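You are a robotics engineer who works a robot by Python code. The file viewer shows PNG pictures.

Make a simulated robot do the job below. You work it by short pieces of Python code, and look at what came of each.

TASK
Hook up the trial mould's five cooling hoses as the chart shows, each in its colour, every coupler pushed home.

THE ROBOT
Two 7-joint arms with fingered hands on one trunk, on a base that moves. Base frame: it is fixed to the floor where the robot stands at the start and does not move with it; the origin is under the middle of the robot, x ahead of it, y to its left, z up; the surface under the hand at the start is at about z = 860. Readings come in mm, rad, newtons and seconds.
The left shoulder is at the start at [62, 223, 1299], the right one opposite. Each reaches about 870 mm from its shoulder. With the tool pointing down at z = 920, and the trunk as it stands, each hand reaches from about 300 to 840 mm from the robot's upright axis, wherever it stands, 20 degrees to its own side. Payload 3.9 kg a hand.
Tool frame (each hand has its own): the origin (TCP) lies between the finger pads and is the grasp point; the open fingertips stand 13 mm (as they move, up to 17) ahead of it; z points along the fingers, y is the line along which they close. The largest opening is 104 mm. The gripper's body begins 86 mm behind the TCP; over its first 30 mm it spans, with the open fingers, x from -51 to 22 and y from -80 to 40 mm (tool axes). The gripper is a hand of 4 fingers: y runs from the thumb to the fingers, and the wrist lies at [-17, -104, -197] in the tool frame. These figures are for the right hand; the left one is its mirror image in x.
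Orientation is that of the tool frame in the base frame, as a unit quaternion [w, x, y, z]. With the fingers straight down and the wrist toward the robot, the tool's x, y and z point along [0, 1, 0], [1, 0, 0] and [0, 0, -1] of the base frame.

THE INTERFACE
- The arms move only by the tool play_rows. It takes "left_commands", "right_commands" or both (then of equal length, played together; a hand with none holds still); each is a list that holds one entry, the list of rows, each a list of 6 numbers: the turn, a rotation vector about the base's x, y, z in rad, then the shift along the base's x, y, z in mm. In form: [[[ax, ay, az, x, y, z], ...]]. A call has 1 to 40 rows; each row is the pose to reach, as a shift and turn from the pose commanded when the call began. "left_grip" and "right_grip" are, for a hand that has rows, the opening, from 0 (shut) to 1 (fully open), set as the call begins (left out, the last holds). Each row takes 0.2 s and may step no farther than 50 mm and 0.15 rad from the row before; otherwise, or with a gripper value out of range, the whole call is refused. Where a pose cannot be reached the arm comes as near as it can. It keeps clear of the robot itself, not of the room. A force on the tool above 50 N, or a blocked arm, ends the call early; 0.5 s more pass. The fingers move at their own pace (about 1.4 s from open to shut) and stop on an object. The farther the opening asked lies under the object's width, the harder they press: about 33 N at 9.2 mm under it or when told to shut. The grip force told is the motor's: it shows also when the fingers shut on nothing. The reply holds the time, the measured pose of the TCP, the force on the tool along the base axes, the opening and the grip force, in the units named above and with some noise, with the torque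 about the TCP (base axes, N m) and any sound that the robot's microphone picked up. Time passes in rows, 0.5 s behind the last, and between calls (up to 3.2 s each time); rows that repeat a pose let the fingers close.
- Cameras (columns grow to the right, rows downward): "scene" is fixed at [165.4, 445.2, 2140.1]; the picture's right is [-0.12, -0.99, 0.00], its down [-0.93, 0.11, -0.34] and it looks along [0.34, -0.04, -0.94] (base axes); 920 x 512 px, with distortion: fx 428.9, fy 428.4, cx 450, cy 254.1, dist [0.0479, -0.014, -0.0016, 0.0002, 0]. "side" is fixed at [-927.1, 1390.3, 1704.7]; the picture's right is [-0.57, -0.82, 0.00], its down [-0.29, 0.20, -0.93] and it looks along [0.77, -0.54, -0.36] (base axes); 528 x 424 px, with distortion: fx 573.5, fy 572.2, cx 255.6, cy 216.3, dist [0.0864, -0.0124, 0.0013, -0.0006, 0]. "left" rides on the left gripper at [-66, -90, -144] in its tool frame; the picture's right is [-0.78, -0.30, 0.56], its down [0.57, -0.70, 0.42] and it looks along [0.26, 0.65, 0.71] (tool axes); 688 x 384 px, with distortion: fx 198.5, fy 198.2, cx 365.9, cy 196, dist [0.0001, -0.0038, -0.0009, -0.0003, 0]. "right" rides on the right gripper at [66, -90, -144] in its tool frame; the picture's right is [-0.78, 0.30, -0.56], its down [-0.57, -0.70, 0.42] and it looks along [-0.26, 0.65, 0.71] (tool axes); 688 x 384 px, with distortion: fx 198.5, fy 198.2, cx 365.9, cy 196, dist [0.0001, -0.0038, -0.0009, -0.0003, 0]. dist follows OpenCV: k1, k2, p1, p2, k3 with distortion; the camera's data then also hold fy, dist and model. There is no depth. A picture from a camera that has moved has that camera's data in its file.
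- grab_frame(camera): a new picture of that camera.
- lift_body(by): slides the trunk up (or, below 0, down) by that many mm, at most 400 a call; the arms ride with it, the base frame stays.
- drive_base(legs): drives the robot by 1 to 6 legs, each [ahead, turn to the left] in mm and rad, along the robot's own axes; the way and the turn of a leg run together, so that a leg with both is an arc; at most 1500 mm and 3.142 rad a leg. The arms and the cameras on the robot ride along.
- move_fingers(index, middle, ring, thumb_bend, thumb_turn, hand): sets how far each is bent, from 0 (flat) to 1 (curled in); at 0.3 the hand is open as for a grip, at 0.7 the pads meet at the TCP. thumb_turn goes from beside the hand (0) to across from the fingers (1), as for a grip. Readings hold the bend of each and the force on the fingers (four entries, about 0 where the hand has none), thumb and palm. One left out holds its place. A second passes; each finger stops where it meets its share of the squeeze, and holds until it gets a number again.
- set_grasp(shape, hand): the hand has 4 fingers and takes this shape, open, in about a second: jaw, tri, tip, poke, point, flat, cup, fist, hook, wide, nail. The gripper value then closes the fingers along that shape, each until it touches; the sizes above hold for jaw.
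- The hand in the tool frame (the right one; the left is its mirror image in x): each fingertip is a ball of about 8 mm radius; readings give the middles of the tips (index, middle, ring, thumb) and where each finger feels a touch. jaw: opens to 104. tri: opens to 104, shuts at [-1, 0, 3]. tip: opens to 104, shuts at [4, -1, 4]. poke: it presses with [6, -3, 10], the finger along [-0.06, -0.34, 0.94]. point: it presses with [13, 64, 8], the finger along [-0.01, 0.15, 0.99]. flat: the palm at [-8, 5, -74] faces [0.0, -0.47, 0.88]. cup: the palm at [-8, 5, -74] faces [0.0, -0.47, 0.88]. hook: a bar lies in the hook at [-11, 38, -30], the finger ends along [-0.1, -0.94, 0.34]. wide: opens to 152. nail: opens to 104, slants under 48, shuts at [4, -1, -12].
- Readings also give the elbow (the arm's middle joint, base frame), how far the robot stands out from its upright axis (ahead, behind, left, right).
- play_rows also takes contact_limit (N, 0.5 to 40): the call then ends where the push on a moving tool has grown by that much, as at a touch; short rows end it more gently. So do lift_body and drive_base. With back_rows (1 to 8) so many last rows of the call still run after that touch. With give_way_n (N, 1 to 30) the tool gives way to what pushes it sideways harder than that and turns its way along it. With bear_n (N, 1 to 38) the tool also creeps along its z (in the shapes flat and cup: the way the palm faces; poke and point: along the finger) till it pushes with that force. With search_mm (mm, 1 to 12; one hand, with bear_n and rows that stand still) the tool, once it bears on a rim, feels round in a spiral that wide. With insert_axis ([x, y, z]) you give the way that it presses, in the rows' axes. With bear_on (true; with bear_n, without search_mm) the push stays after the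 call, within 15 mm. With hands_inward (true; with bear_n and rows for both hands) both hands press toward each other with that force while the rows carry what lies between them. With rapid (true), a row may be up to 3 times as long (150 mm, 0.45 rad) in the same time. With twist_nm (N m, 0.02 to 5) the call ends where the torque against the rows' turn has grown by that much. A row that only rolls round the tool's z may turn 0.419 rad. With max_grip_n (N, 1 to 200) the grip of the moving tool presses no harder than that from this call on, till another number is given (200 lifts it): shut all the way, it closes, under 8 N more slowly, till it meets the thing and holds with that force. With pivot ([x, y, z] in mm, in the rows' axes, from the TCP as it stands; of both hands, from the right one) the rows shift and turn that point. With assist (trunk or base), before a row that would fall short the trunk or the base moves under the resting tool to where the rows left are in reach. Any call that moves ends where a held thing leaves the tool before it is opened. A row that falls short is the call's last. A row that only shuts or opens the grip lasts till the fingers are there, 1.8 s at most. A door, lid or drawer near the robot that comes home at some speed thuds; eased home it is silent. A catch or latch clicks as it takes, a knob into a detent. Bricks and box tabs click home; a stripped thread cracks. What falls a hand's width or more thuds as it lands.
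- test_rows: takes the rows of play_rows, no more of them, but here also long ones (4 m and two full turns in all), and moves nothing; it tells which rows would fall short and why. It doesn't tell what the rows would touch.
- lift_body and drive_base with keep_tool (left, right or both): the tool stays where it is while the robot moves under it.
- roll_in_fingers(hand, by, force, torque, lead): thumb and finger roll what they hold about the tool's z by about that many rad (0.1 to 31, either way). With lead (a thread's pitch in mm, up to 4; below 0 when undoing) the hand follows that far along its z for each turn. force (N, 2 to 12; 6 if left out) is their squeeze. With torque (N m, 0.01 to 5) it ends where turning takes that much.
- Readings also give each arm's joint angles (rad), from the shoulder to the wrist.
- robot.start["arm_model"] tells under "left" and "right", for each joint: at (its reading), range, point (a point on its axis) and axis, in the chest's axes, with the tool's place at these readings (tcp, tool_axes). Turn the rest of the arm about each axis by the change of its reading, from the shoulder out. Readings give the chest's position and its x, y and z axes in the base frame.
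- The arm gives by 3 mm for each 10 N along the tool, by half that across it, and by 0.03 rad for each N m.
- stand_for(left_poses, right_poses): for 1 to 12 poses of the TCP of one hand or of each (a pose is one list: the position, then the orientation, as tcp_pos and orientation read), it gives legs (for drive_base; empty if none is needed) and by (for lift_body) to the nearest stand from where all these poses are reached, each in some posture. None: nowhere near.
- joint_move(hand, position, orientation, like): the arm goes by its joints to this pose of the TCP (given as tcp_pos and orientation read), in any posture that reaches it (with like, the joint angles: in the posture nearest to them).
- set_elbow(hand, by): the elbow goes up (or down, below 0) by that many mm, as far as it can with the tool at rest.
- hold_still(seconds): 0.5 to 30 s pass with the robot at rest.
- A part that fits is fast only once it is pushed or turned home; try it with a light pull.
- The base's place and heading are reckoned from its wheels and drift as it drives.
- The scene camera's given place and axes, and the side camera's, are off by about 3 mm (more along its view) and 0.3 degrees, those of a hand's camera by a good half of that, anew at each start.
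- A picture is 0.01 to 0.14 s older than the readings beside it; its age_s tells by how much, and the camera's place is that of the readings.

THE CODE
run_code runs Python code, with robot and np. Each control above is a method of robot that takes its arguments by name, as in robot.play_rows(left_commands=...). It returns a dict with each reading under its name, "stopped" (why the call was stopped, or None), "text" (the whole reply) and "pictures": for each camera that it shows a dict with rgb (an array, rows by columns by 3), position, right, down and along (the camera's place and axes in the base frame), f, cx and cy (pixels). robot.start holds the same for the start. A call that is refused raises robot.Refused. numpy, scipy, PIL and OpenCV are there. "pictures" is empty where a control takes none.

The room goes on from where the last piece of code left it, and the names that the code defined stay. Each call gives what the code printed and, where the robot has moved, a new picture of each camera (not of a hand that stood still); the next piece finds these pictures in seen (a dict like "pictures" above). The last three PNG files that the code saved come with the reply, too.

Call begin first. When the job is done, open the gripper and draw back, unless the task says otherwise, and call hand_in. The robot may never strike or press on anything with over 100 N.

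Request:
begin()

```text
The code runs in /workdir/runs/start0.
t: 0.0
left_tcp_pos: [349.1, 496.3, 1292.8]
left_orientation: [0.0, 0.707, 0.707, 0.0]
left_ft_force: [-0.2, 0.3, 0.5]
left_torque: [0.01, 0.01, 0.03]
left_finger_gap: 103.6
left_grip_force: 0.1
left_shape: jaw
left_bend: [0.3, 0.3, 0.3, 0.3, 0.98]
left_finger forces: [0.0, 0.1, 0.0, 0.0, 0.1, 0.0]
left_fingertips: [[-12.2, 59.0, 2.8], [11.1, 59.4, 4.1], [34.7, 60.3, -0.4], [0.0, -60.1, 1.3]]
left_joint angles: [-0.41, 1.197, 1.206, 2.208, 1.588, -1.766, 0.229]
left_elbow: [6.7, 499.6, 1224.5]
right_tcp_pos: [466.6, 17.7, 1285.0]
right_orientation: [0.0, 0.707, 0.708, -0.001]
right_ft_force: [-0.5, -0.2, 0.4]
right_torque: [-0.02, -0.02, 0.01]
right_finger_gap: 103.5
right_grip_force: 0.1
right_shape: jaw
right_bend: [0.3, 0.3, 0.3, 0.3, 0.98]
right_finger forces: [0.0, 0.0, 0.1, 0.0, 0.0, 0.0]
right_fingertips: [[11.9, 58.5, 2.9], [-11.0, 59.6, 4.4], [-34.9, 59.4, 0.3], [-0.9, -59.9, 0.7]]
right_joint angles: [1.55, 0.775, -0.789, 1.864, -1.969, 1.874, -1.901]
right_elbow: [359.1, -322.4, 1365.7]
trunk travel left (down, up): [-750.0, 190.0]
robot x, y, heading: [0.4, -0.3, -0.002]
stands out: [544.0, 235.0, 558.0, 391.0]
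chest position: [0.3, -0.9, 1297.2]
chest axes: [[1.0, 0.0, -0.0001], [0.0, 1.0, -0.0002], [0.0001, 0.0002, 1.0]]
at 0 s; pictures: scene, right, left, side
```

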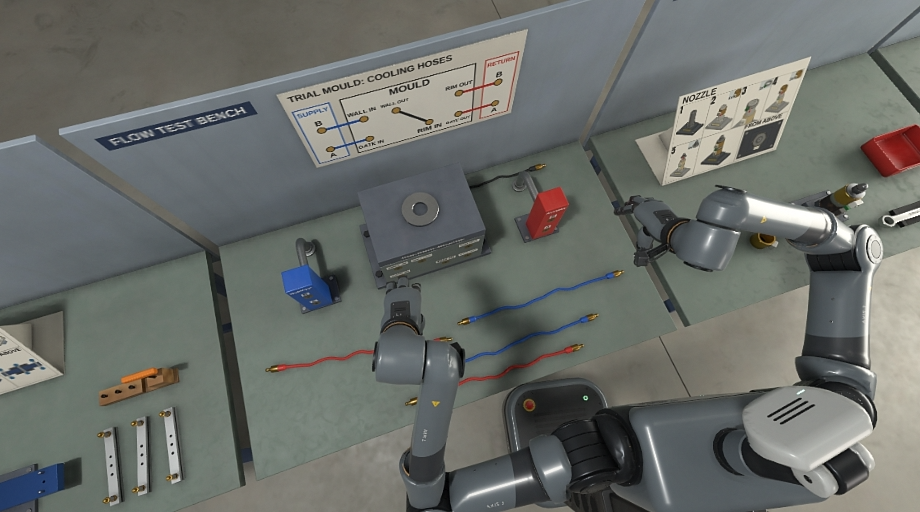

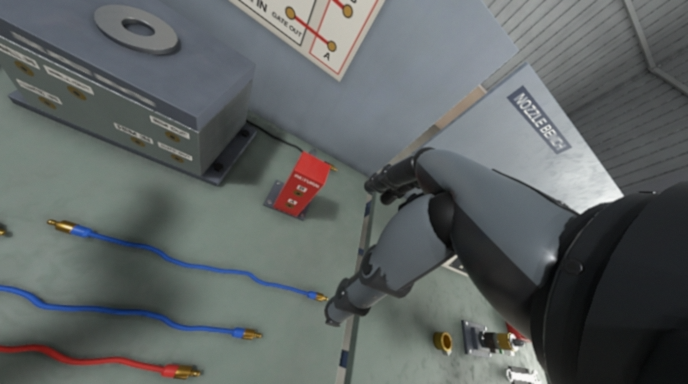

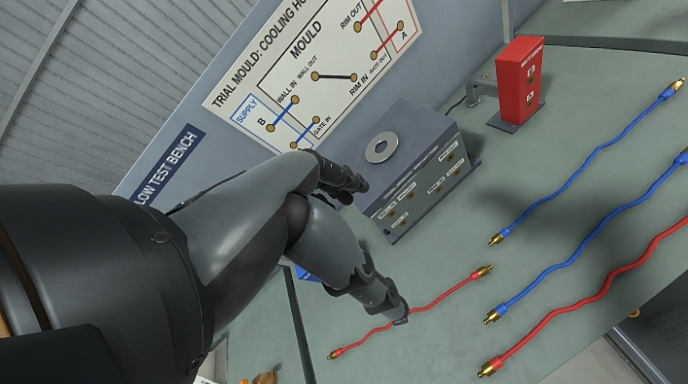

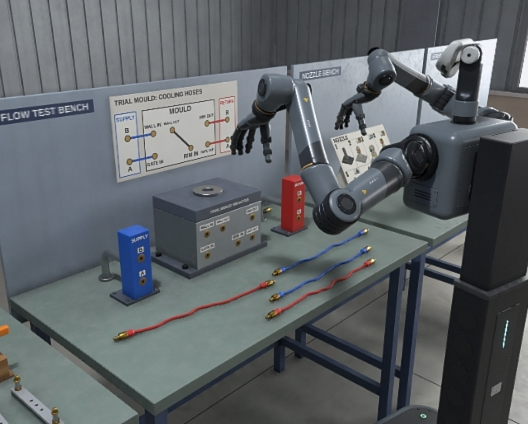

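```python
import numpy as np, cv2, time
from PIL import Image
print(robot.start.keys())
P=robot.start['pictures']
for k,v in P.items():
    print(k,{a:(b if a!='rgb' else b.shape) for a,b in v.items()})
def crop(img,x0,y0,x1,y1,s,name):
    im=Image.fromarray(np.asarray(img)[y0:y1,x0:x1].astype(np.uint8)).resize(((x1-x0)*s,(y1-y0)*s),Image.BICUBIC); im.save(name)
crop(P['scene']['rgb'],260,10,600,320,4,'a.png')
crop(P['side']['rgb'],90,70,400,350,4,'b.png')
crop(P['scene']['rgb'],250,140,660,430,3,'c.png')
print(robot.start['arm_model'])
```

```text
dict_keys(['stopped', 'text', 't', 'left_tcp_pos', 'left_orientation', 'left_ft_force', 'left_torque', 'left_finger_gap', 'left_grip_force', 'left_shape', 'left_bend', 'left_finger forces', 'left_fingertips', 'left_joint angles', 'left_elbow', 'right_tcp_pos', 'right_orientation', 'right_ft_force', 'right_torque', 'right_finger_gap', 'right_grip_force', 'right_shape', 'right_bend', 'right_finger forces', 'right_fingertips', 'right_joint angles', 'right_elbow', 'trunk travel left (down, up)', 'robot x, y, heading', 'stands out', 'chest position', 'chest axes', 'pictures', 'arm_model'])
scene {'position': array([ 165.4,  445.2, 2140.1]), 'right': array([-0.1192, -0.9929,  0.    ]), 'down': array([-0.933 ,  0.112 , -0.3419]), 'along': array([ 0.3395, -0.0407, -0.9397]), 'f': 428.9, 'cx': 450.0, 'cy': 254.1, 'fy': 428.4, 'dist': array([ 0.0479, -0.014 , -0.0016,  0.0002,  0.    ]), 'model': 'radial', 'age_s': 0.036, 'rgb': (512, 920, 3)}
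right {'position': array([ 376.6,   84. , 1430.6]), 'right': array([ 0.2975, -0.7756,  0.5568]), 'down': array([-0.7014, -0.5732, -0.4236]), 'along': array([ 0.6477, -0.2645, -0.7145]), 'f': 198.5, 'cx': 365.9, 'cy': 196.0, 'fy': 198.2, 'dist': array([ 0.0001, -0.0038, -0.0009, -0.0003,  0.    ]), 'model': 'radial', 'age_s': 0.031, 'rgb': (384, 688, 3)}
left {'position': array([ 258.4,  431.3, 1436.4]), 'right': array([-0.2968, -0.7764, -0.5561]), 'down': array([-0.7013,  0.5725, -0.4248]), 'along': array([ 0.6481,  0.2638, -0.7144]), 'f': 198.5, 'cx': 365.9, 'cy': 196.0, 'fy': 198.2, 'dist': array([ 0.0001, -0.0038, -0.0009, -0.0003,  0.    ]), 'model': 'radial', 'age_s': 0.044, 'rgb': (384, 688, 3)}
side {'position': array([-927.1, 1390.3, 1704.7]), 'right': array([-0.5727, -0.8197,  0.    ]), 'down': array([-0.2926,  0.2044, -0.9341]), 'along': array([ 0.7657, -0.535 , -0.3569]), 'f': 573.5, 'cx': 255.6, 'cy': 216.3, 'fy': 572.2, 'dist': array([ 0.0864, -0.0124,  0.0013, -0.0006,  0.    ]), 'model': 'radial', 'age_s': 0.031, 'rgb': (424, 528, 3)}
{'left': {'at': [-0.4105, 1.19799, 1.20532, 2.20714, 1.58895, -1.7668, 0.22881], 'range': [[-1.15192, 2.96706], [-0.40143, 2.56563], [-2.56563, 2.56563], [0.03491, 2.51327], [-2.86234, 2.86234], [-2.00713, 2.00713], [-3.00197, 3.00197]], 'point': [[69.8, 153.3, 0.1], [61.6, 222.3, 1.7], [40.1, 301.8, -25.6], [8.2, 499.2, -69.1], [83.6, 503.9, 15.0], [244.4, 512.3, 192.7], [277.5, 512.3, 148.7]], 'axis': [[0.0, -0.9553, -0.2957], [0.917, 0.118, -0.3811], [0.2486, -0.9161, 0.3146], [0.7449, -0.0268, -0.6666], [-0.6457, 0.2226, -0.7305], [-0.1815, -0.9739, -0.1364], [-0.6018, 0.0003, 0.7987]], 'slides': [False, False, False, False, False, False, False], 'tcp': [348.8, 495.4, -3.9], 'tool_axes': [[0.0003, 1.0, -0.0001], [1.0, -0.0003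, 0.0], [0.0, -0.0001, -1.0]]}, 'right': {'at': [1.55073, 0.7751, -0.78959, 1.86471, -1.96838, 1.87448, -1.90049], 'range': [[-1.15192, 2.96706], [-0.40143, 2.56563], [-2.56563, 2.56563], [0.03491, 2.51327], [-2.86234, 2.86234], [-2.00713, 2.00713], [-3.00197, 3.00197]], 'point': [[69.8, -153.7, 0.1], [90.4, -217.3, 19.3], [167.5, -255.7, 29.5], [357.5, -321.1, 67.7], [393.1, -228.3, 121.6], [362.0, 0.9, 185.1], [395.1, 0.9, 141.2]], 'axis': [[0.0, -0.9554, 0.2954], [-0.02, -0.2953, -0.9552], [0.8891, -0.4423, 0.1181], [-0.3079, -0.3867, 0.8693], [0.0667, 0.9027, 0.4251], [-0.7558, 0.3239, -0.569], [0.6016, 0.0005, -0.7988]], 'slides': [False, False, False, False, False, False, False], 'tcp': [466.4, 17.8, -11.5], 'tool_axes': [[-0.0002, 1.0, 0.0004], [1.0, 0.0002, -0.0003], [-0.0003, 0.0004, -1.0]]}}
at 0 s; pictures: a.png, b.png, c.png
```

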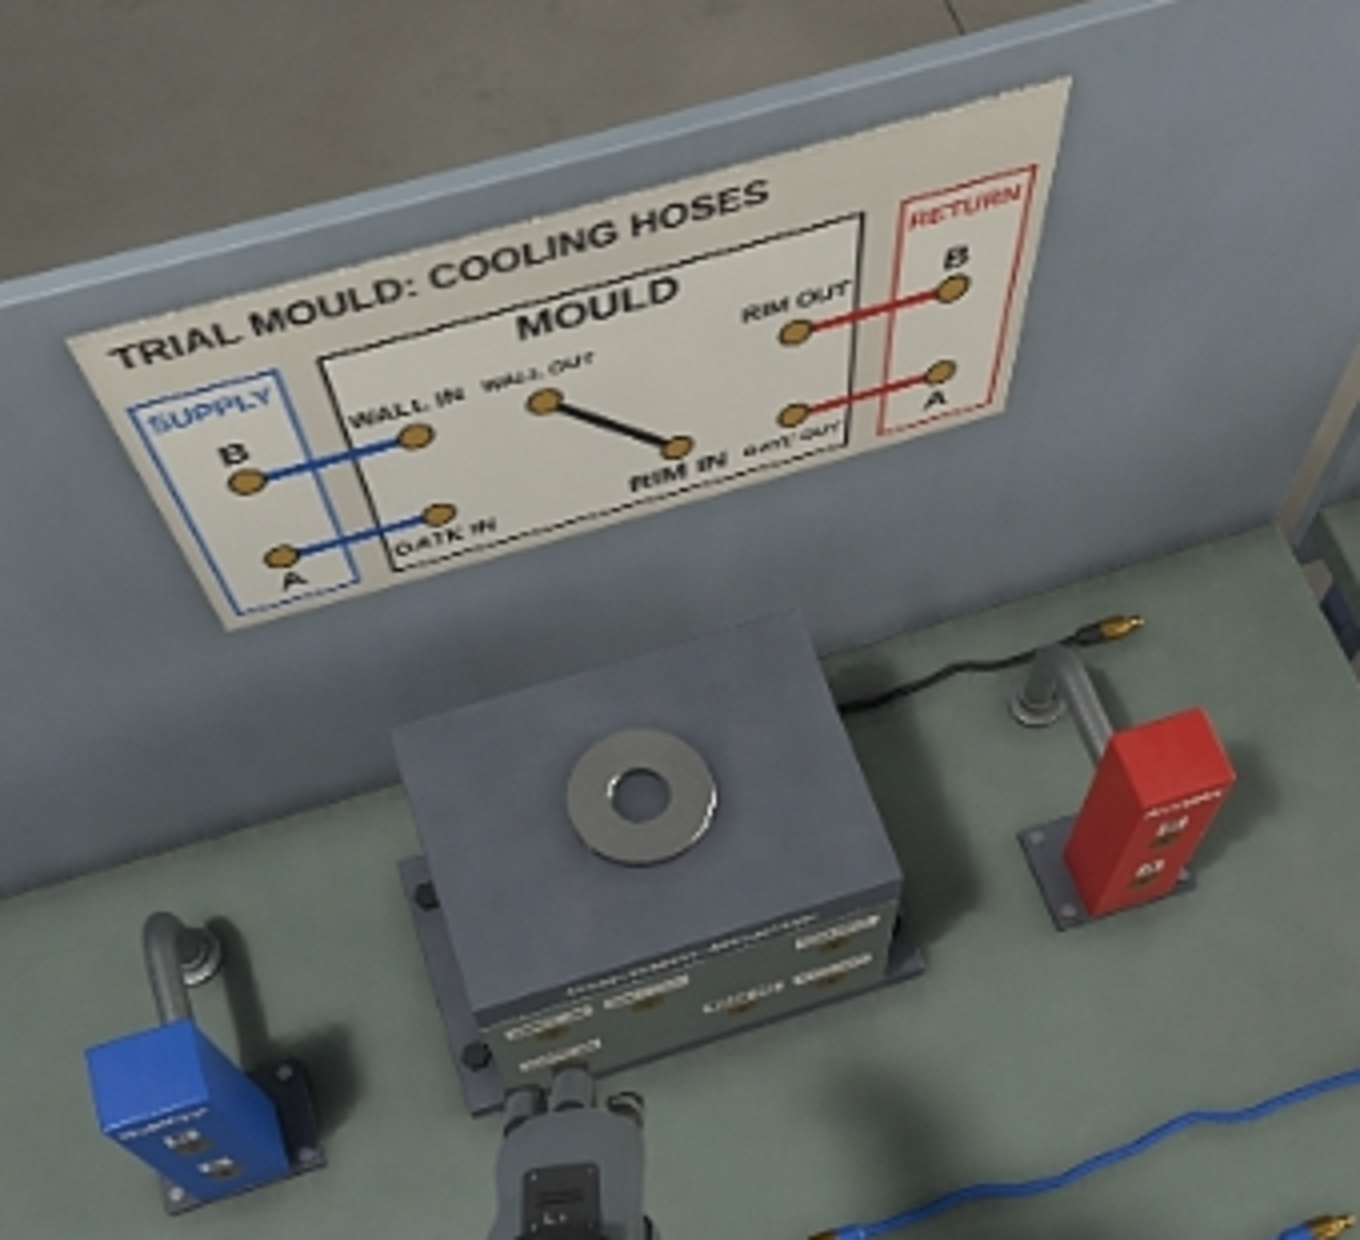

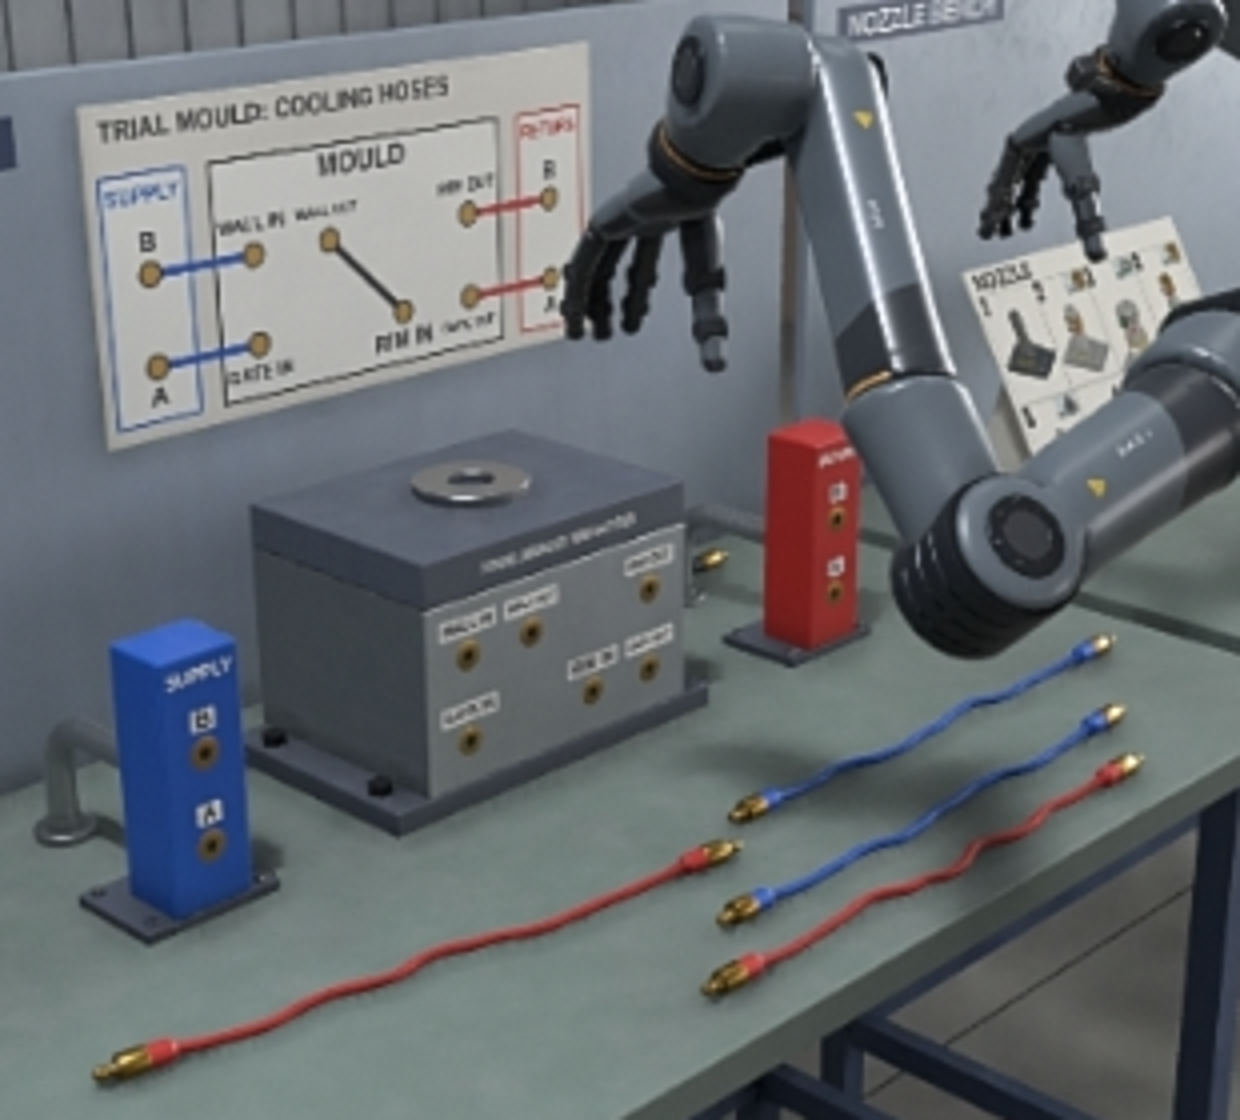

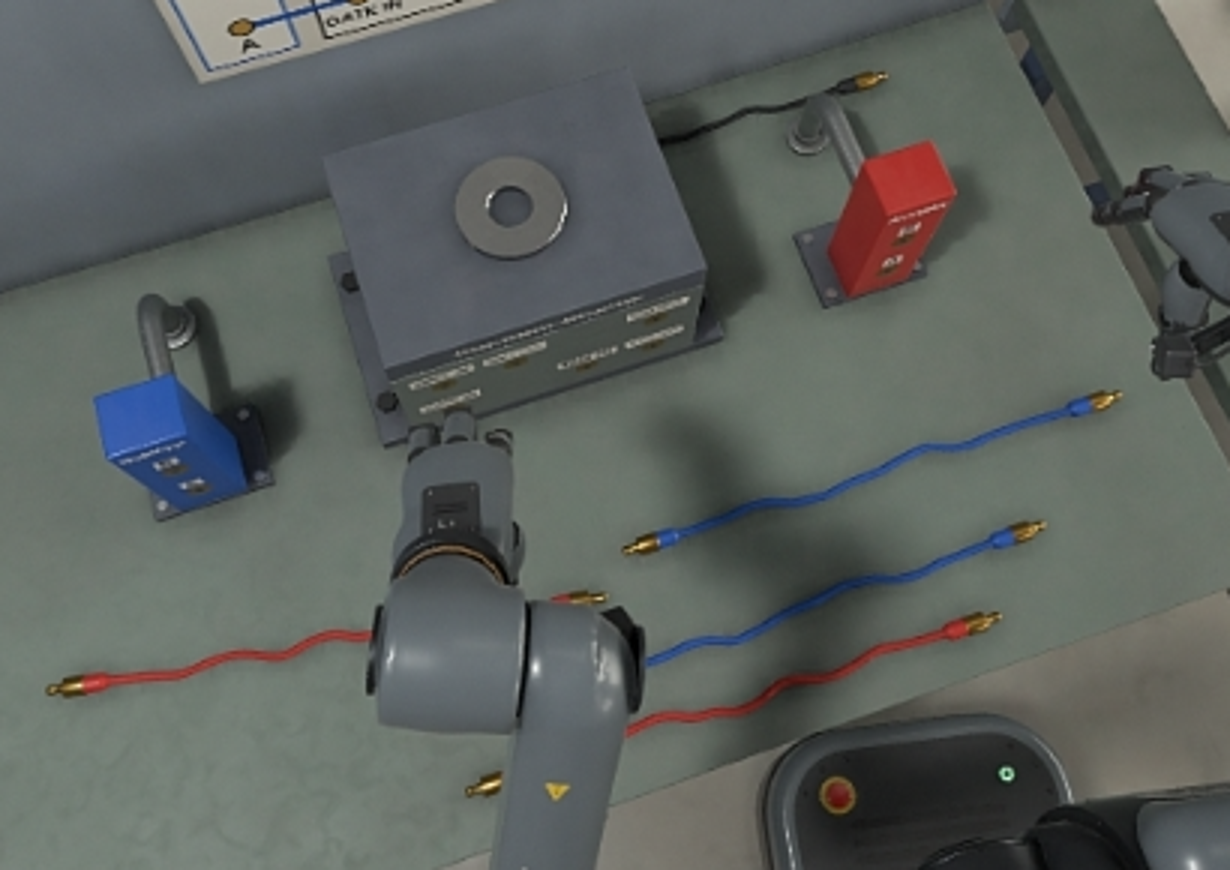

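```python
from scipy.spatial.transform import Rotation as Rot
np.set_printoptions(precision=1,suppress=True,linewidth=160)
def Kd(c): return np.array([[c['f'],0,c['cx']],[0,c['fy'],c['cy']],[0,0,1.]]),np.array(c['dist'],float)
def camR(c):
    R=np.array([c['right'],c['down'],c['along']],float).T
    u,s,vt=np.linalg.svd(R); return u@vt
def ray(c,uv):
    K,d=Kd(c)
    p=cv2.undistortPointsIter(np.array([[uv]],float),K,d,None,None,(3,50,1e-9))[0,0]
    v=camR(c)@np.array([p[0],p[1],1.]); return np.array(c['position'],float),v/np.linalg.norm(v)
def proj(c,X):
    K,d=Kd(c); X=np.atleast_2d(np.array(X,float))
    Xc=(X-np.array(c['position']))@camR(c)
    p,_=cv2.projectPoints(Xc,np.zeros(3),np.zeros(3),K,d); return p[:,0].squeeze()
def onz(c,uv,z):
    o,v=ray(c,uv); return o+v*(z-o[2])/v[2]
def onplane(c,uv,p0,n):
    o,v=ray(c,uv); return o+v*((np.array(p0)-o)@n)/(v@n)
def tri(*obs):
    A=np.zeros((3,3));b=np.zeros(3);rs=[]
    for c,uv in obs:
        o,v=ray(c,uv);M=np.eye(3)-np.outer(v,v);A+=M;b+=M@o;rs.append((o,M))
    X=np.linalg.solve(A,b); return X,[round(float(np.linalg.norm(M@(X-o))),1) for o,M in rs]
S0=P['scene'];D0=P['side']
sa=lambda x,y:(260+(x+.5)/4-.5,10+(y+.5)/4-.5)
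sb=lambda x,y:(90+(x+.5)/4-.5,70+(y+.5)/4-.5)
sc=lambda x,y:(250+(x+.5)/3-.5,140+(y+.5)/3-.5)
pts={'WALLIN':(sa(552,1033),sb(468,656)),'WALLOUT':(sa(649,1003),sb(531,633)),'RIMIN':(sa(744,1007),sb(592,691)),'RIMOUT':(sa(836,944),sb(649,589)),'GATEOUT':(sa(833,979),sb(648,668)),
'SB':(sa(188,1148),sb(204,751)),'SA':(sa(221,1175),sb(210,845)),'RB':(sa(1167,838),sb(837,518)),'RA':(sa(1143,879),sb(835,593)),
'mTFL':(sa(472,1008),sb(421,568)),'mTFR':(sa(901,877),sb(684,482)),'mTBL':(sa(391,733),sb(250,506)),'mTBR':(sa(799,610),sb(511,430)),
'red1L':(sc(47,691),sb(95,1077)),'red1R':(sc(607,597),sb(742,846)),'blue1L':(sc(623,551),sb(728,818)),'blue1R':(sc(1123,394),sb(1115,640)),'blue2R':(sc(1047,524),sb(1126,709)),'red2R':(sc(1001,616),sb(1142,758)),'red2L':(sc(466,793),sb(702,991)),'blackR':(sc(887,75),sb(728,556)),
'supTFL':(sa(103,1130),sb(161,670)),'supTFR':(sa(209,1099),sb(236,642)),'retTFL':(sa(1141,797),sb(805,446))}
W={}
for k,(a,b) in pts.items():
    X,e=tri((S0,a),(D0,b));W[k]=X;print(k,X,e)
for nm,uv in {'wallbaseR':sa(1280,519),'wallbaseL':sa(0,902),'frontR':(677,329),'frontL':(255,478),'backL':(219,246)}.items(): print(nm,onz(S0,uv,860))
```

```text
WALLIN [555.2 546.2 996.2] [0.1, 0.1]
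WALLOUT [570.1 477.1 994.9] [0.4, 0.4]
RIMIN [584.7 408.5 920.5] [0.4, 0.4]
RIMOUT [598.6 339.7 994.7] [0.2, 0.2]
GATEOUT [599.5 339.5 919.9] [1.0, 1.0]
SB [ 501.2  797.1 1000.4] [0.0, 0.0]
SA [500.8 797.6 924.7] [0.5, 0.5]
RB [651.7  88.7 994.7] [0.1, 0.1]
RA [651.3  89.8 919.4] [0.9, 0.9]
mTFL [ 549.   588.9 1082.6] [0.1, 0.1]
mTFR [ 607.6  297.5 1082. ] [0.6, 0.6]
mTBL [ 757.1  632.6 1083. ] [1.4, 1.4]
mTBR [ 820.8  340.5 1082.7] [0.9, 0.9]
red1L [338.4 953.7 871.9] [1.4, 1.4]
red1R [360.8 415.8 869.4] [0.1, 0.1]
blue1L [404.5 395.5 869.9] [1.1, 1.1]
blue1R [ 505.  -138.3  866.7] [1.1, 1.1]
blue2R [381.6 -28.2 867.1] [0.3, 0.3]
red2R [298.   38.2 868.8] [0.1, 0.1]
red2L [198.8 569.  870.6] [1.9, 1.9]
blackR [906.5  28.5 867.6] [1.8, 1.8]
supTFL [ 497.5  826.9 1073. ] [1.1, 1.1]
supTFR [ 511.   761.7 1073.6] [0.7, 0.7]
retTFL [ 652.7  125.8 1071.9] [1.8, 1.8]
wallbaseR [ 996.7 -109.7  860. ]
wallbaseL [764.2 986.8 860. ]
frontR [ 313.7 -246.9  860. ]
frontL [ 65.3 973.8 860. ]
backL [ 741.2 1111.   860. ]
at 0 s; pictures: none, as the robot has not moved
```

```python
import os, json, pickle
TH=np.radians(11.8)
def setbench(th):
    global TH,U,V,Z,B
    TH=th;U=np.array([np.cos(th),np.sin(th),0]);V=np.array([-np.sin(th),np.cos(th),0]);Z=np.array([0,0,1.]);B=np.array([U,V,Z]).T
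setbench(TH)
tob=lambda X:np.array(X,float)@B
frb=lambda x:np.array(x,float)@B.T
for k,X in W.items(): print(k,tob(X))
last=dict(robot.start)
def upd(r):
    global last
    for k,v in r.items():
        if k!='pictures': last[k]=v
    return r
def q2R(q): return Rot.from_quat([q[1],q[2],q[3],q[0]]).as_matrix()
def R2q(R):
    q=Rot.from_matrix(R).as_quat(); return [float(q[3]),float(q[0]),float(q[1]),float(q[2])]
def pose(h): return np.array(last[h+'_tcp_pos'],float),q2R(last[h+'_orientation'])
def rv(v): return Rot.from_rotvec(np.array(v,float)).as_matrix()
def stay(h,grip=None,n=1,**kw):
    a={h+'_commands':[[[0,0,0,0,0,0]]*n]}
    if grip is not None: a[h+'_grip']=float(grip)
    return upd(robot.play_rows(**a,**kw))
for sh in ['tip','tri','nail']:
    r=upd(robot.set_grasp(shape=sh,hand='right'))
    print(sh,r['right_finger_gap'],r['right_bend'],r['right_fingertips'])
    for g in [0.5,0.3,0.17]:
        r=stay('right',g); print('  ',g,r['right_finger_gap'],r['right_bend'],r['right_fingertips'])
print(r['text']); print(r.keys())
```

```text
WALLIN [655.2 421.2 996.2]
WALLOUT [655.6 350.4 994.9]
RIMIN [655.9 280.3 920.5]
RIMOUT [655.5 210.1 994.7]
GATEOUT [656.3 209.7 919.9]
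SB [ 653.6  677.8 1000.4]
SA [653.3 678.4 924.7]
RB [656.1 -46.4 994.7]
RA [655.9 -45.2 919.4]
mTFL [ 657.9  464.2 1082.6]
mTFR [ 655.6  167.  1082. ]
mTBL [ 870.4  464.4 1083. ]
mTBR [ 873.   165.5 1082.7]
red1L [526.3 864.4 871.9]
red1R [438.2 333.2 869.4]
blue1L [476.9 304.4 869.9]
blue1R [ 466.  -238.6  866.7]
blue2R [ 367.7 -105.6  867.1]
red2R [299.5 -23.6 868.8]
red2L [311.  516.3 870.6]
blackR [ 893.2 -157.5  867.6]
supTFL [ 656.   707.7 1073. ]
supTFR [ 656.   641.1 1073.6]
retTFL [ 664.7  -10.3 1071.9]
tip 98.2 [0.32, 0.9, 0.93, 0.3, 0.98] [[11.4, 58.2, 3.1], [-10.5, -2.9, -40.4], [-30.5, -7.1, -51.3], [-0.9, -59.9, 0.7]]
   0.5 49.1 [0.53, 0.93, 0.95, 0.51, 1.0] [[10.4, 29.9, 3.7], [-10.6, -2.4, -46.6], [-29.4, -6.5, -53.5], [-0.6, -33.9, 3.3]]
   0.3 30.1 [0.59, 0.93, 0.95, 0.59, 1.0] [[9.0, 21.7, 4.4], [-10.6, -2.4, -46.6], [-29.4, -6.5, -53.5], [0.2, -22.7, 3.3]]
   0.17 13.4 [0.65, 0.93, 0.95, 0.65, 1.0] [[7.3, 13.6, 3.9], [-11.4, -4.6, -46.0], [-29.4, -6.5, -53.5], [0.0, -16.2, 2.2]]
tri 92.5 [0.32, 0.33, 0.95, 0.35, 0.98] [[12.1, 57.8, 3.7], [-10.4, 56.3, 4.6], [-29.4, -6.5, -53.5], [-0.1, -59.1, 1.2]]
   0.5 47.0 [0.51, 0.52, 0.96, 0.53, 1.0] [[9.8, 32.1, 4.1], [-10.4, 31.9, 4.3], [-29.8, -7.3, -54.4], [0.8, -30.2, 3.3]]
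   0.3 30.1 [0.58, 0.59, 0.95, 0.58, 1.0] [[9.6, 23.0, 4.2], [-10.9, 23.2, 4.1], [-30.2, -6.9, -53.9], [0.6, -24.2, 3.3]]
   0.17 17.3 [0.67, 0.65, 0.96, 0.63, 1.0] [[8.2, 13.9, 2.9], [-10.6, 15.1, 3.4], [-29.3, -7.2, -54.9], [0.1, -12.5, 2.1]]
nail 99.2 [0.32, 0.92, 0.95, 0.3, 0.98] [[12.5, 57.7, 2.9], [-10.6, -3.6, -44.4], [-30.8, -7.2, -54.4], [0.1, -60.2, 1.0]]
   0.5 52.7 [0.57, 0.93, 0.95, 0.4, 1.0] [[10.1, 32.2, -9.2], [-11.4, -2.8, -45.9], [-30.8, -7.2, -54.4], [0.7, -35.1, -9.9]]
   0.3 28.7 [0.71, 0.93, 0.95, 0.5, 1.0] [[9.1, 19.8, -12.7], [-11.4, -3.3, -46.0], [-30.1, -6.8, -55.4], [0.9, -22.0, -14.5]]
   0.17 18.0 [0.73, 0.93, 0.95, 0.5, 1.0] [[8.2, 13.6, -11.7], [-11.1, -2.9, -46.2], [-29.8, -7.3, -54.2], [1.2, -18.0, -14.8]]
t: 15.4
left_tcp_pos: [349.1, 496.3, 1292.8]
left_orientation: [0.0, 0.707, 0.707, 0.0]
left_ft_force: [-0.1, 0.2, -1.3]
left_mean force: [-0.07, 0.12, 0.14]
left_torque: [0.03, -0.03, 0.05]
left_finger_gap: 103.6
left_grip_force: 0.1
left_shape: jaw
left_bend: [0.3, 0.3, 0.3, 0.3, 0.98]
left_finger forces: [0.1, 0.0, 0.0, 0.0, 0.1, 0.0]
left_fingertips: [[-12.2, 59.0, 2.8], [11.1, 59.4, 4.1], [34.7, 60.3, -0.4], [0.0, -60.1, 1.3]]
left_joint angles: [-0.41, 1.197, 1.206, 2.208, 1.588, -1.766, 0.229]
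left_elbow: [6.7, 499.6, 1224.5]
right_tcp_pos: [466.5, 17.7, 1285.0]
right_orientation: [0.0, 0.707, 0.708, -0.001]
right_ft_force: [-0.2, -0.4, -0.6]
right_mean force: [0.07, 0.19, -0.18]
right_torque: [0.01, 0.01, 0.0]
right_finger_gap: 18.0
right_grip_force: 0.0
right_shape: nail
right_bend: [0.73, 0.93, 0.95, 0.5, 1.0]
right_finger forces: [0.0, 0.1, 0.0, 0.0, 0.0, 0.0]
right_fingertips: [[8.2, 13.6, -11.7], [-11.1, -2.9, -46.2], [-29.8, -7.3, -54.2], [1.2, -18.0, -14.8]]
right_joint angles: [1.55, 0.775, -0.789, 1.864, -1.969, 1.874, -1.901]
right_elbow: [359.1, -322.4, 1365.7]
right joints allow a turn about the tool's z of: [5.585, -0.873]
trunk travel left (down, up): [-750.0, 190.0]
robot x, y, heading: [0.4, -0.3, -0.002]
stands out: [525.0, 235.0, 558.0, 391.0]
chest position: [0.2, -0.9, 1297.2]
chest axes: [[1.0, 0.0, -0.0001], [0.0, 1.0, -0.0002], [0.0001, 0.0002, 1.0]]
dict_keys(['stopped', 'text', 't', 'left_tcp_pos', 'left_orientation', 'left_ft_force', 'left_mean force', 'left_torque', 'left_finger_gap', 'left_grip_force', 'left_shape', 'left_bend', 'left_finger forces', 'left_fingertips', 'left_joint angles', 'left_elbow', 'right_tcp_pos', 'right_orientation', 'right_ft_force', 'right_mean force', 'right_torque', 'right_finger_gap', 'right_grip_force', 'right_shape', 'right_bend', 'right_finger forces', 'right_fingertips', 'right_joint angles', 'right_elbow', "right joints allow a turn about the tool's z of", 'trunk travel left (down, up)', 'robot x, y, heading', 'stands out', 'chest position', 'chest axes', 'pictures'])
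at 15 s; pictures: scene, right, side
```

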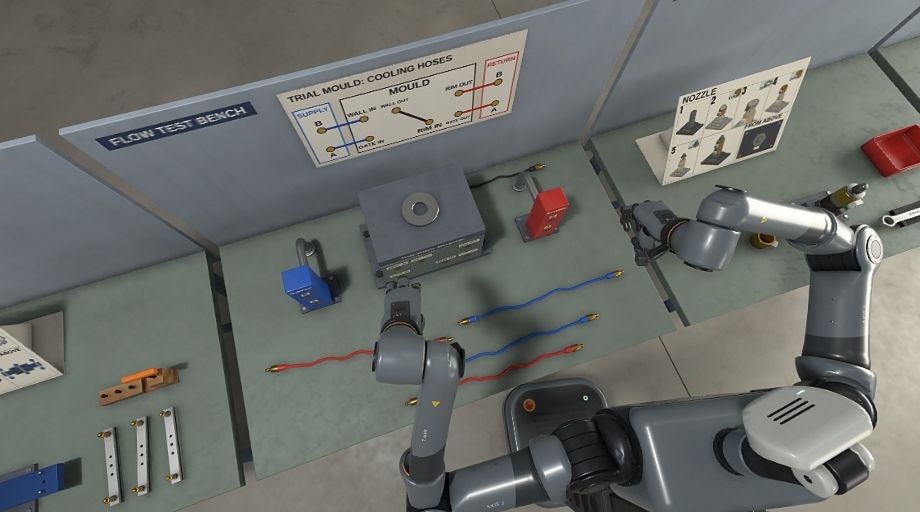

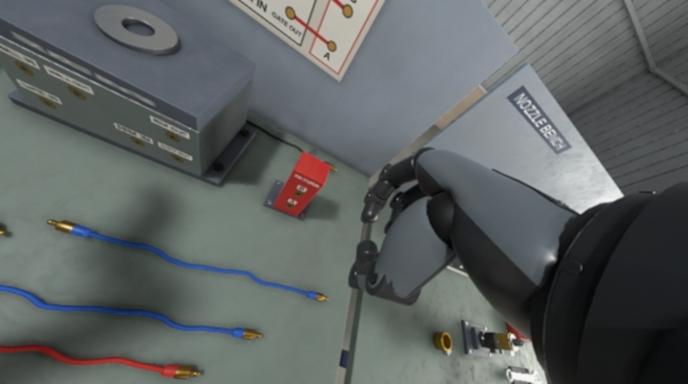

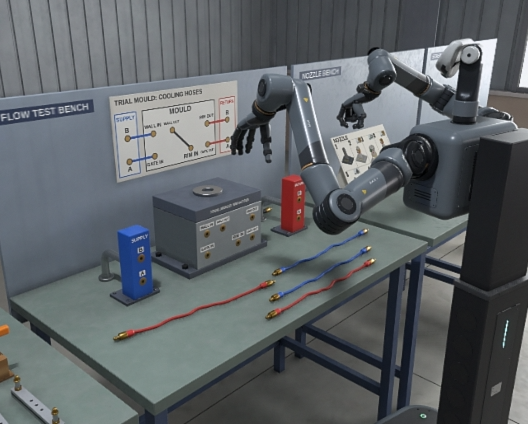

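```python
from scipy.optimize import least_squares
AM=robot.start['arm_model']
def fk_chest(h,q,links=False):
    m=AM[h];R=np.eye(3);t=np.zeros(3);pts=[]
    for i in range(7):
        a=np.array(m['axis'][i]);a=a/np.linalg.norm(a);p=np.array(m['point'][i])
        pts.append(R@p+t)
        Ri=rv(a*(q[i]-m['at'][i])); t=t+R@(p-Ri@p); R=R@Ri
    p=R@np.array(m['tcp'])+t; Rt=R@np.array(m['tool_axes']).T
    return (p,Rt,np.array(pts)) if links else (p,Rt)
def chest(): return np.array(last['chest position'],float),np.array(last['chest axes'],float).T
def fk(h,q,ch=None):
    c,Rc=ch or chest();p,R,pts=fk_chest(h,q,True); return c+Rc@p,Rc@R,pts@Rc.T+c
def ik(h,p,R,ch=None,q0=None,n=12,seed=0):
    rg=np.array(AM[h]['range']);mid=rg.mean(1);half=(rg[:,1]-rg[:,0])/2
    rs=np.random.RandomState(seed);out=[]
    def res(q):
        pp,RR,_=fk(h,q,ch)
        return np.r_[(pp-p),200*Rot.from_matrix(RR@R.T).as_rotvec(),1.0*((q-mid)/half)**3]
    starts=([np.clip(q0,rg[:,0]+1e-3,rg[:,1]-1e-3)] if q0 is not None else [])+[mid+half*rs.uniform(-.8,.8,7) for _ in range(n)]
    for s in starts:
        o=least_squares(res,s,bounds=(rg[:,0],rg[:,1]),max_nfev=60)
        e=np.linalg.norm(o.fun[:6]); marg=np.minimum(o.x-rg[:,0],rg[:,1]-o.x).min()
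        if e<2 and not any(np.abs(o.x-x[1]).max()<.3 for x in out): out.append((marg,o.x,fk(h,o.x,ch)[2][3]))
    return sorted(out,key=lambda x:-x[0])
def mkrows(h,targets,step=25,astep=0.08,start=None):
    p0,R0=start or pose(h);rows=[];pa,Ra=p0,R0
    for p,R in targets:
        p=np.array(p,float);R=Ra if R is None else R
        w=Rot.from_matrix(R@Ra.T).as_rotvec()
        n=int(max(1,np.ceil(np.linalg.norm(p-pa)/step),np.ceil(np.linalg.norm(w)/astep)))
        for i in range(1,n+1):
            rows.append((pa+(p-pa)*i/n,rv(w*i/n)@Ra))
        pa,Ra=p,R
    return rows
def rel(rows,p0,R0): return [[float(x) for x in np.r_[Rot.from_matrix(R@R0.T).as_rotvec(),p-p0]] for p,R in rows]
def brief(r,h):
    extra=[l for l in r['text'].split('\n') if not (l.startswith(('left_','right_','t:','trunk','robot x','stands','chest','left joints','right joints')))]
    f=r.get(h+'_mean force',r[h+'_ft_force'])
    print(f"[{h}] t={r['t']} uvz={tob(r[h+'_tcp_pos'])} F={tob(f)} gap={r[h+'_finger_gap']} gf={r[h+'_grip_force']} stop={r['stopped']}",*extra)
def go(h,targets,grip=None,step=25,astep=0.08,quiet=False,**kw):
    rows=mkrows(h,targets,step,astep);base=pose(h);first=True
    while rows:
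        ch,rows=rows[:40],rows[40:]
        a={h+'_commands':[rel(ch,*base)]}
        if grip is not None and first: a[h+'_grip']=float(grip)
        r=upd(robot.play_rows(**a,**kw));first=False;base=ch[-1]
        if r['stopped']: break
        if np.linalg.norm(pose(h)[0]-base[0])>12: print('fell short',pose(h)[0]-base[0]);break
    if not quiet: brief(r,h)
    return r
def test(h,targets,step=40,astep=0.12):
    rows=mkrows(h,targets,step,astep)
    if len(rows)>40: rows=[rows[int(i)] for i in np.linspace(0,len(rows)-1,40)]
    r=robot.test_rows(**{h+'_commands':[rel(rows,*pose(h))]}); print(r['text']); return r
def grab(cam):
    r=robot.grab_frame(camera=cam); return r['pictures'][cam]
def show(c,name='a.png',s=2,box=None,marks=None):
    img=np.asarray(c['rgb']);H,Wd=img.shape[:2]
    x0,y0,x1,y1=box or (0,0,Wd,H);x0=max(0,int(x0));y0=max(0,int(y0));x1=min(Wd,int(x1));y1=min(H,int(y1))
    im=cv2.resize(np.ascontiguousarray(img[y0:y1,x0:x1]),None,fx=s,fy=s,interpolation=cv2.INTER_CUBIC)
    if marks is not None:
        for m in np.atleast_2d(marks):
            cv2.drawMarker(im,(int(round((m[0]-x0+.5)*s-.5)),int(round((m[1]-y0+.5)*s-.5))),(0,255,0),cv2.MARKER_CROSS,9,1)
    if name: Image.fromarray(im).save(name)
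    return im
Rdown=np.array([[0,1,0],[1,0,0],[0,0,-1.]]).T
for h in ['left','right']:
    print(fk(h,last[h+'_joint angles'])[0],pose(h)[0])
print(onz(S0,(512,392),300),onz(S0,(592,380),300),onz(S0,(512,392),200))
test('right',[([480,-20,1080],Rdown)])
test('left',[([380,330,1250],rv([0,0,-0.9])@rv([0,-0.3,0])@Rdown)])
```

```text
[ 349.1  494.5 1293.5] [ 349.1  496.3 1292.8]
[ 466.9   16.9 1285.7] [ 466.5   17.7 1285. ]
[206.2 186.3 300. ] [ 215.  -146.3  300. ] [208.4 172.2 200. ]
every row is in reach
right fingertips at the last pose, as now bent (base frame): [[494.0, -12.0, 1093.0], [477.0, -31.0, 1127.0], [473.0, -50.0, 1135.0], [462.0, -19.0, 1095.0]]
every row is in reach
left fingertips at the last pose, as now bent (base frame): [[406.0, 277.0, 1265.0], [425.0, 290.0, 1264.0], [443.0, 306.0, 1268.0], [344.0, 374.0, 1232.0]]
at 15 s; pictures: scene, side
```

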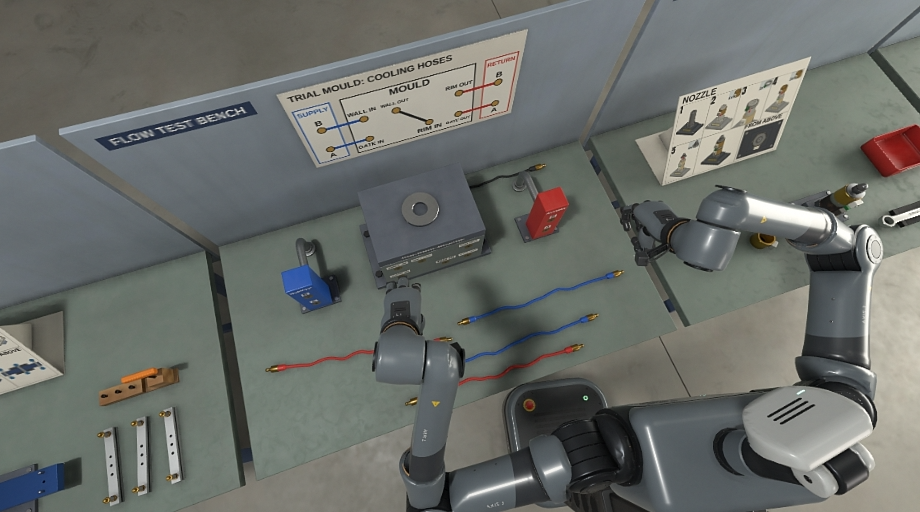

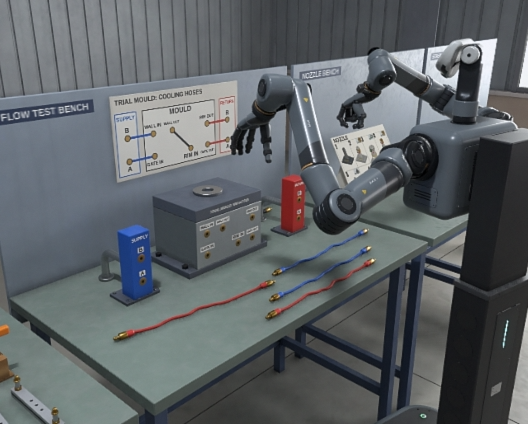

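```python
upd(robot.set_grasp(shape='tri',hand='right'))
go('right',[([460,0,1060],Rdown)],grip=0.3)
go('left',[([380,330,1200],rv([0,0,-0.7])@rv([0,-0.3,0])@Rdown)])
c=grab('left');show(c,'a.png',2)
c=grab('right');show(c,'b.png',2)
```

```text
[right] t=19.0 uvz=[ 452.3  -92.4 1060.2] F=[-0.2  0.2  0.5] gap=29.5 gf=0.1 stop=None
[left] t=21.7 uvz=[ 438.4  245.6 1199.6] F=[ 0.5 -0.1  0.3] gap=103.6 gf=0.1 stop=None
at 22 s; pictures: scene, right, left, side, a.png, b.png
```

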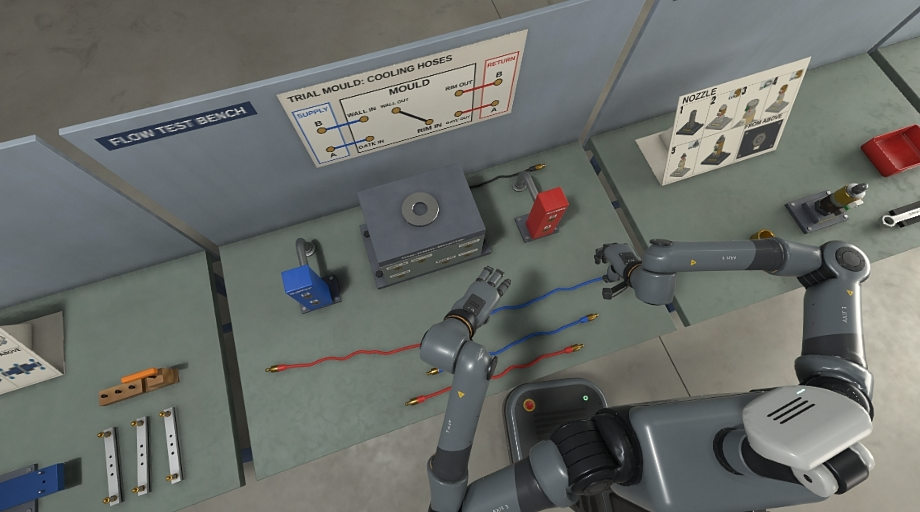

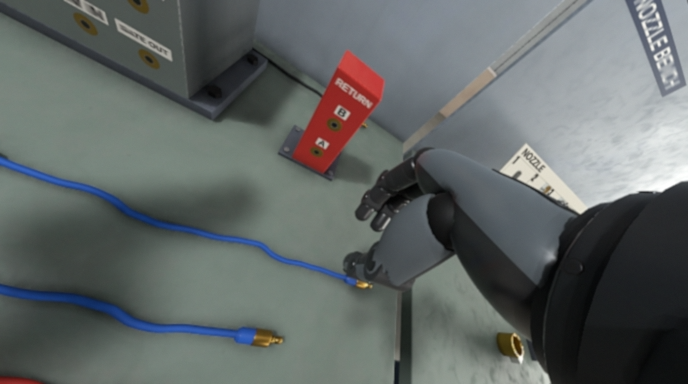

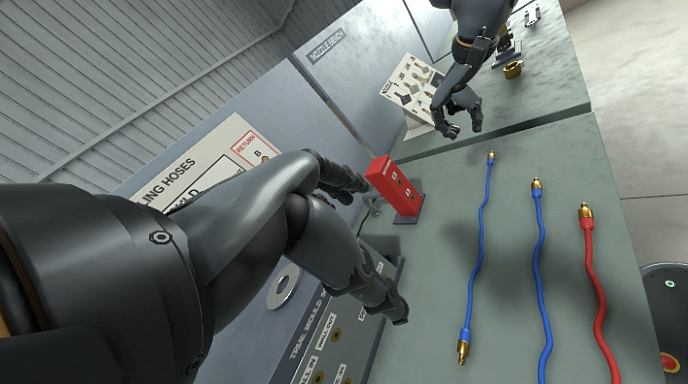

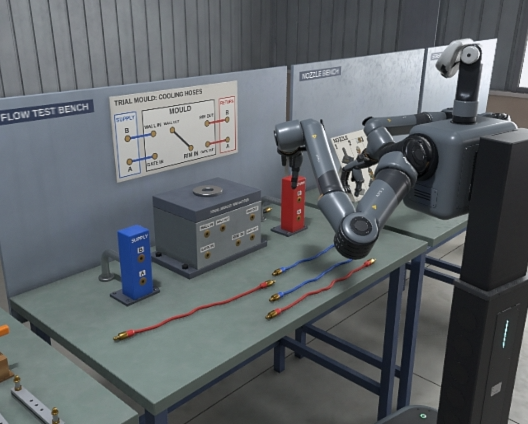

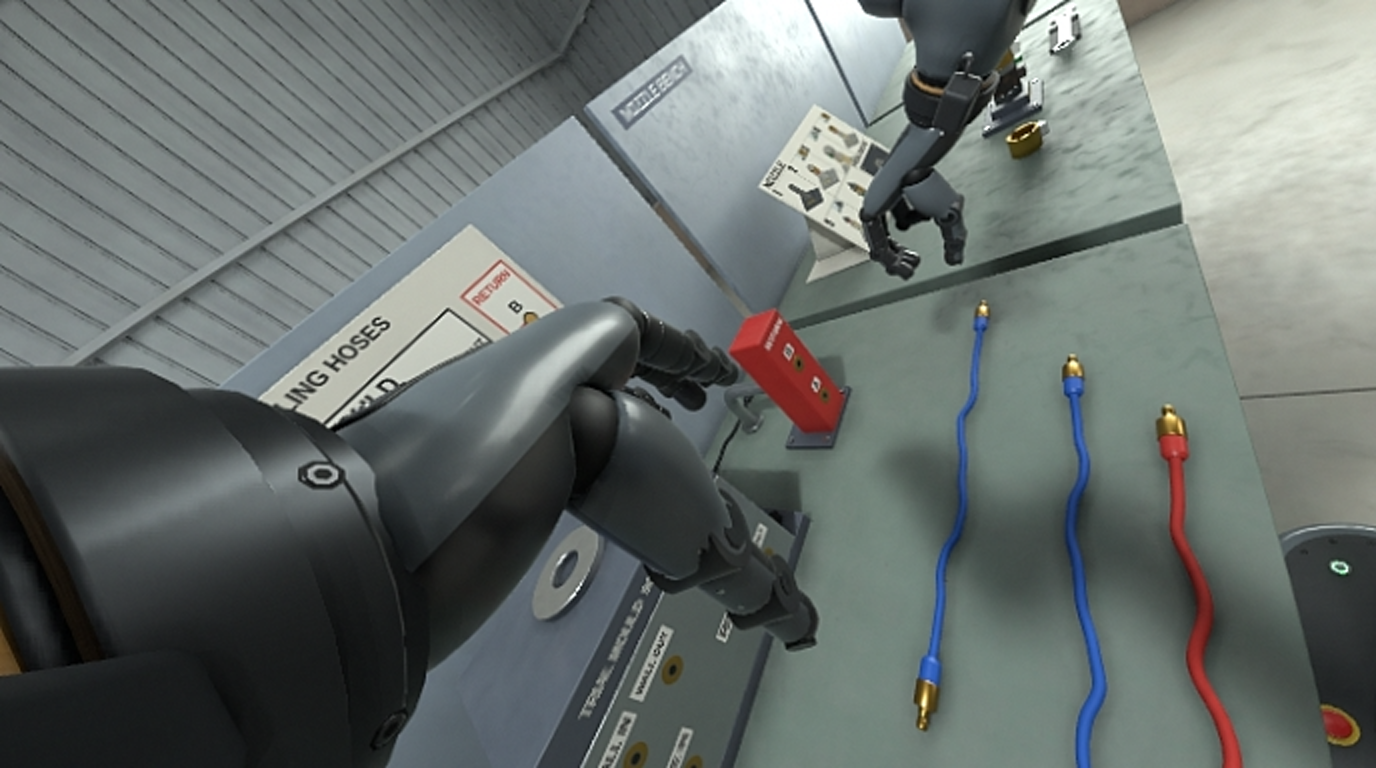

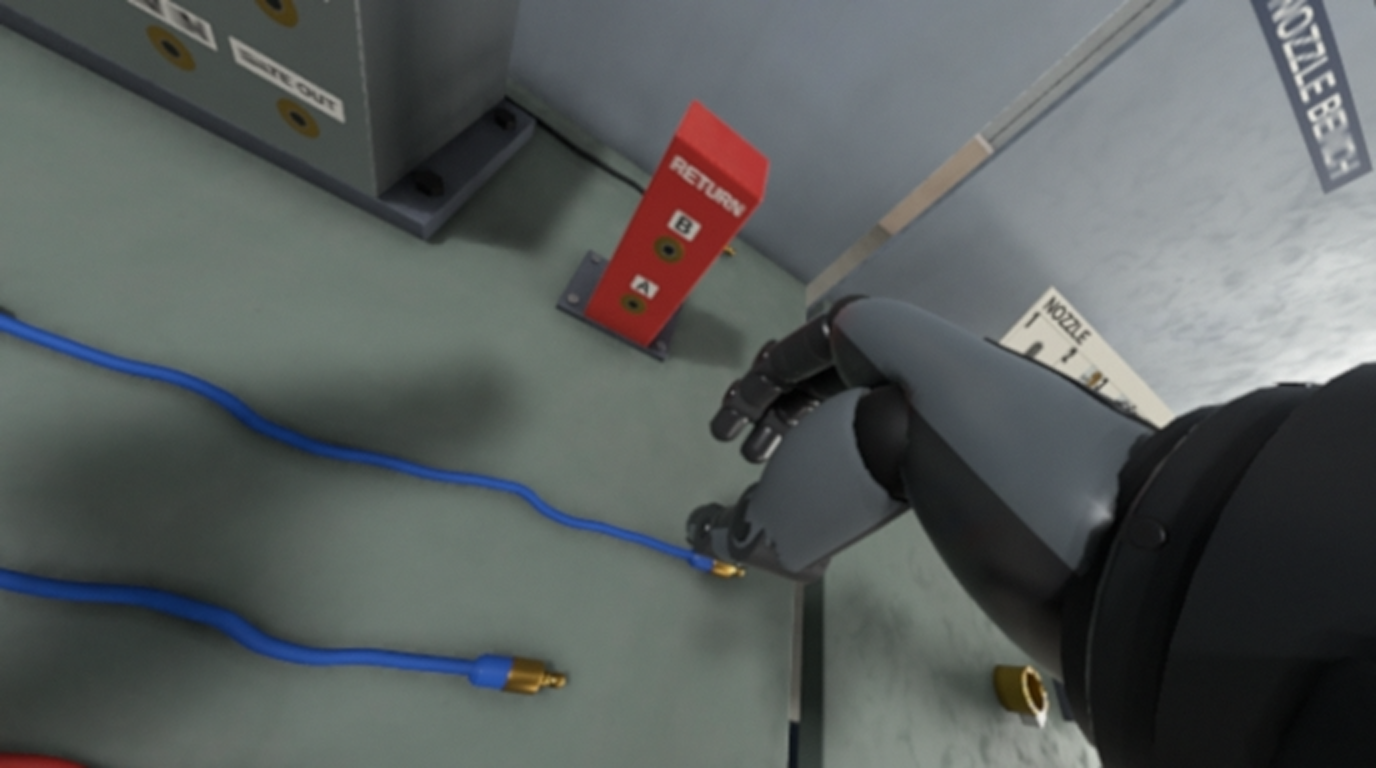

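```python
CL1=grab('left');CR1=grab('right');S1=grab('scene')
def toolpts(h,pts):
    p,R=pose(h); return np.atleast_2d(pts)@R.T+p
m=proj(CL1,toolpts('right',[[66,-90,-144],[0,0,0],[-17,-104,-197]]+last['right_fingertips']))
show(CL1,'a.png',6,(410,0,530,160),m)
show(S1,'b.png',8,(580,225,690,320),proj(S1,toolpts('right',[[66,-90,-144],[0,0,0],[-17,-104,-197]])))
show(CL1,'c.png',12,(440,315,490,375))
```

```text
at 22 s; pictures: a.png, b.png, c.png
```

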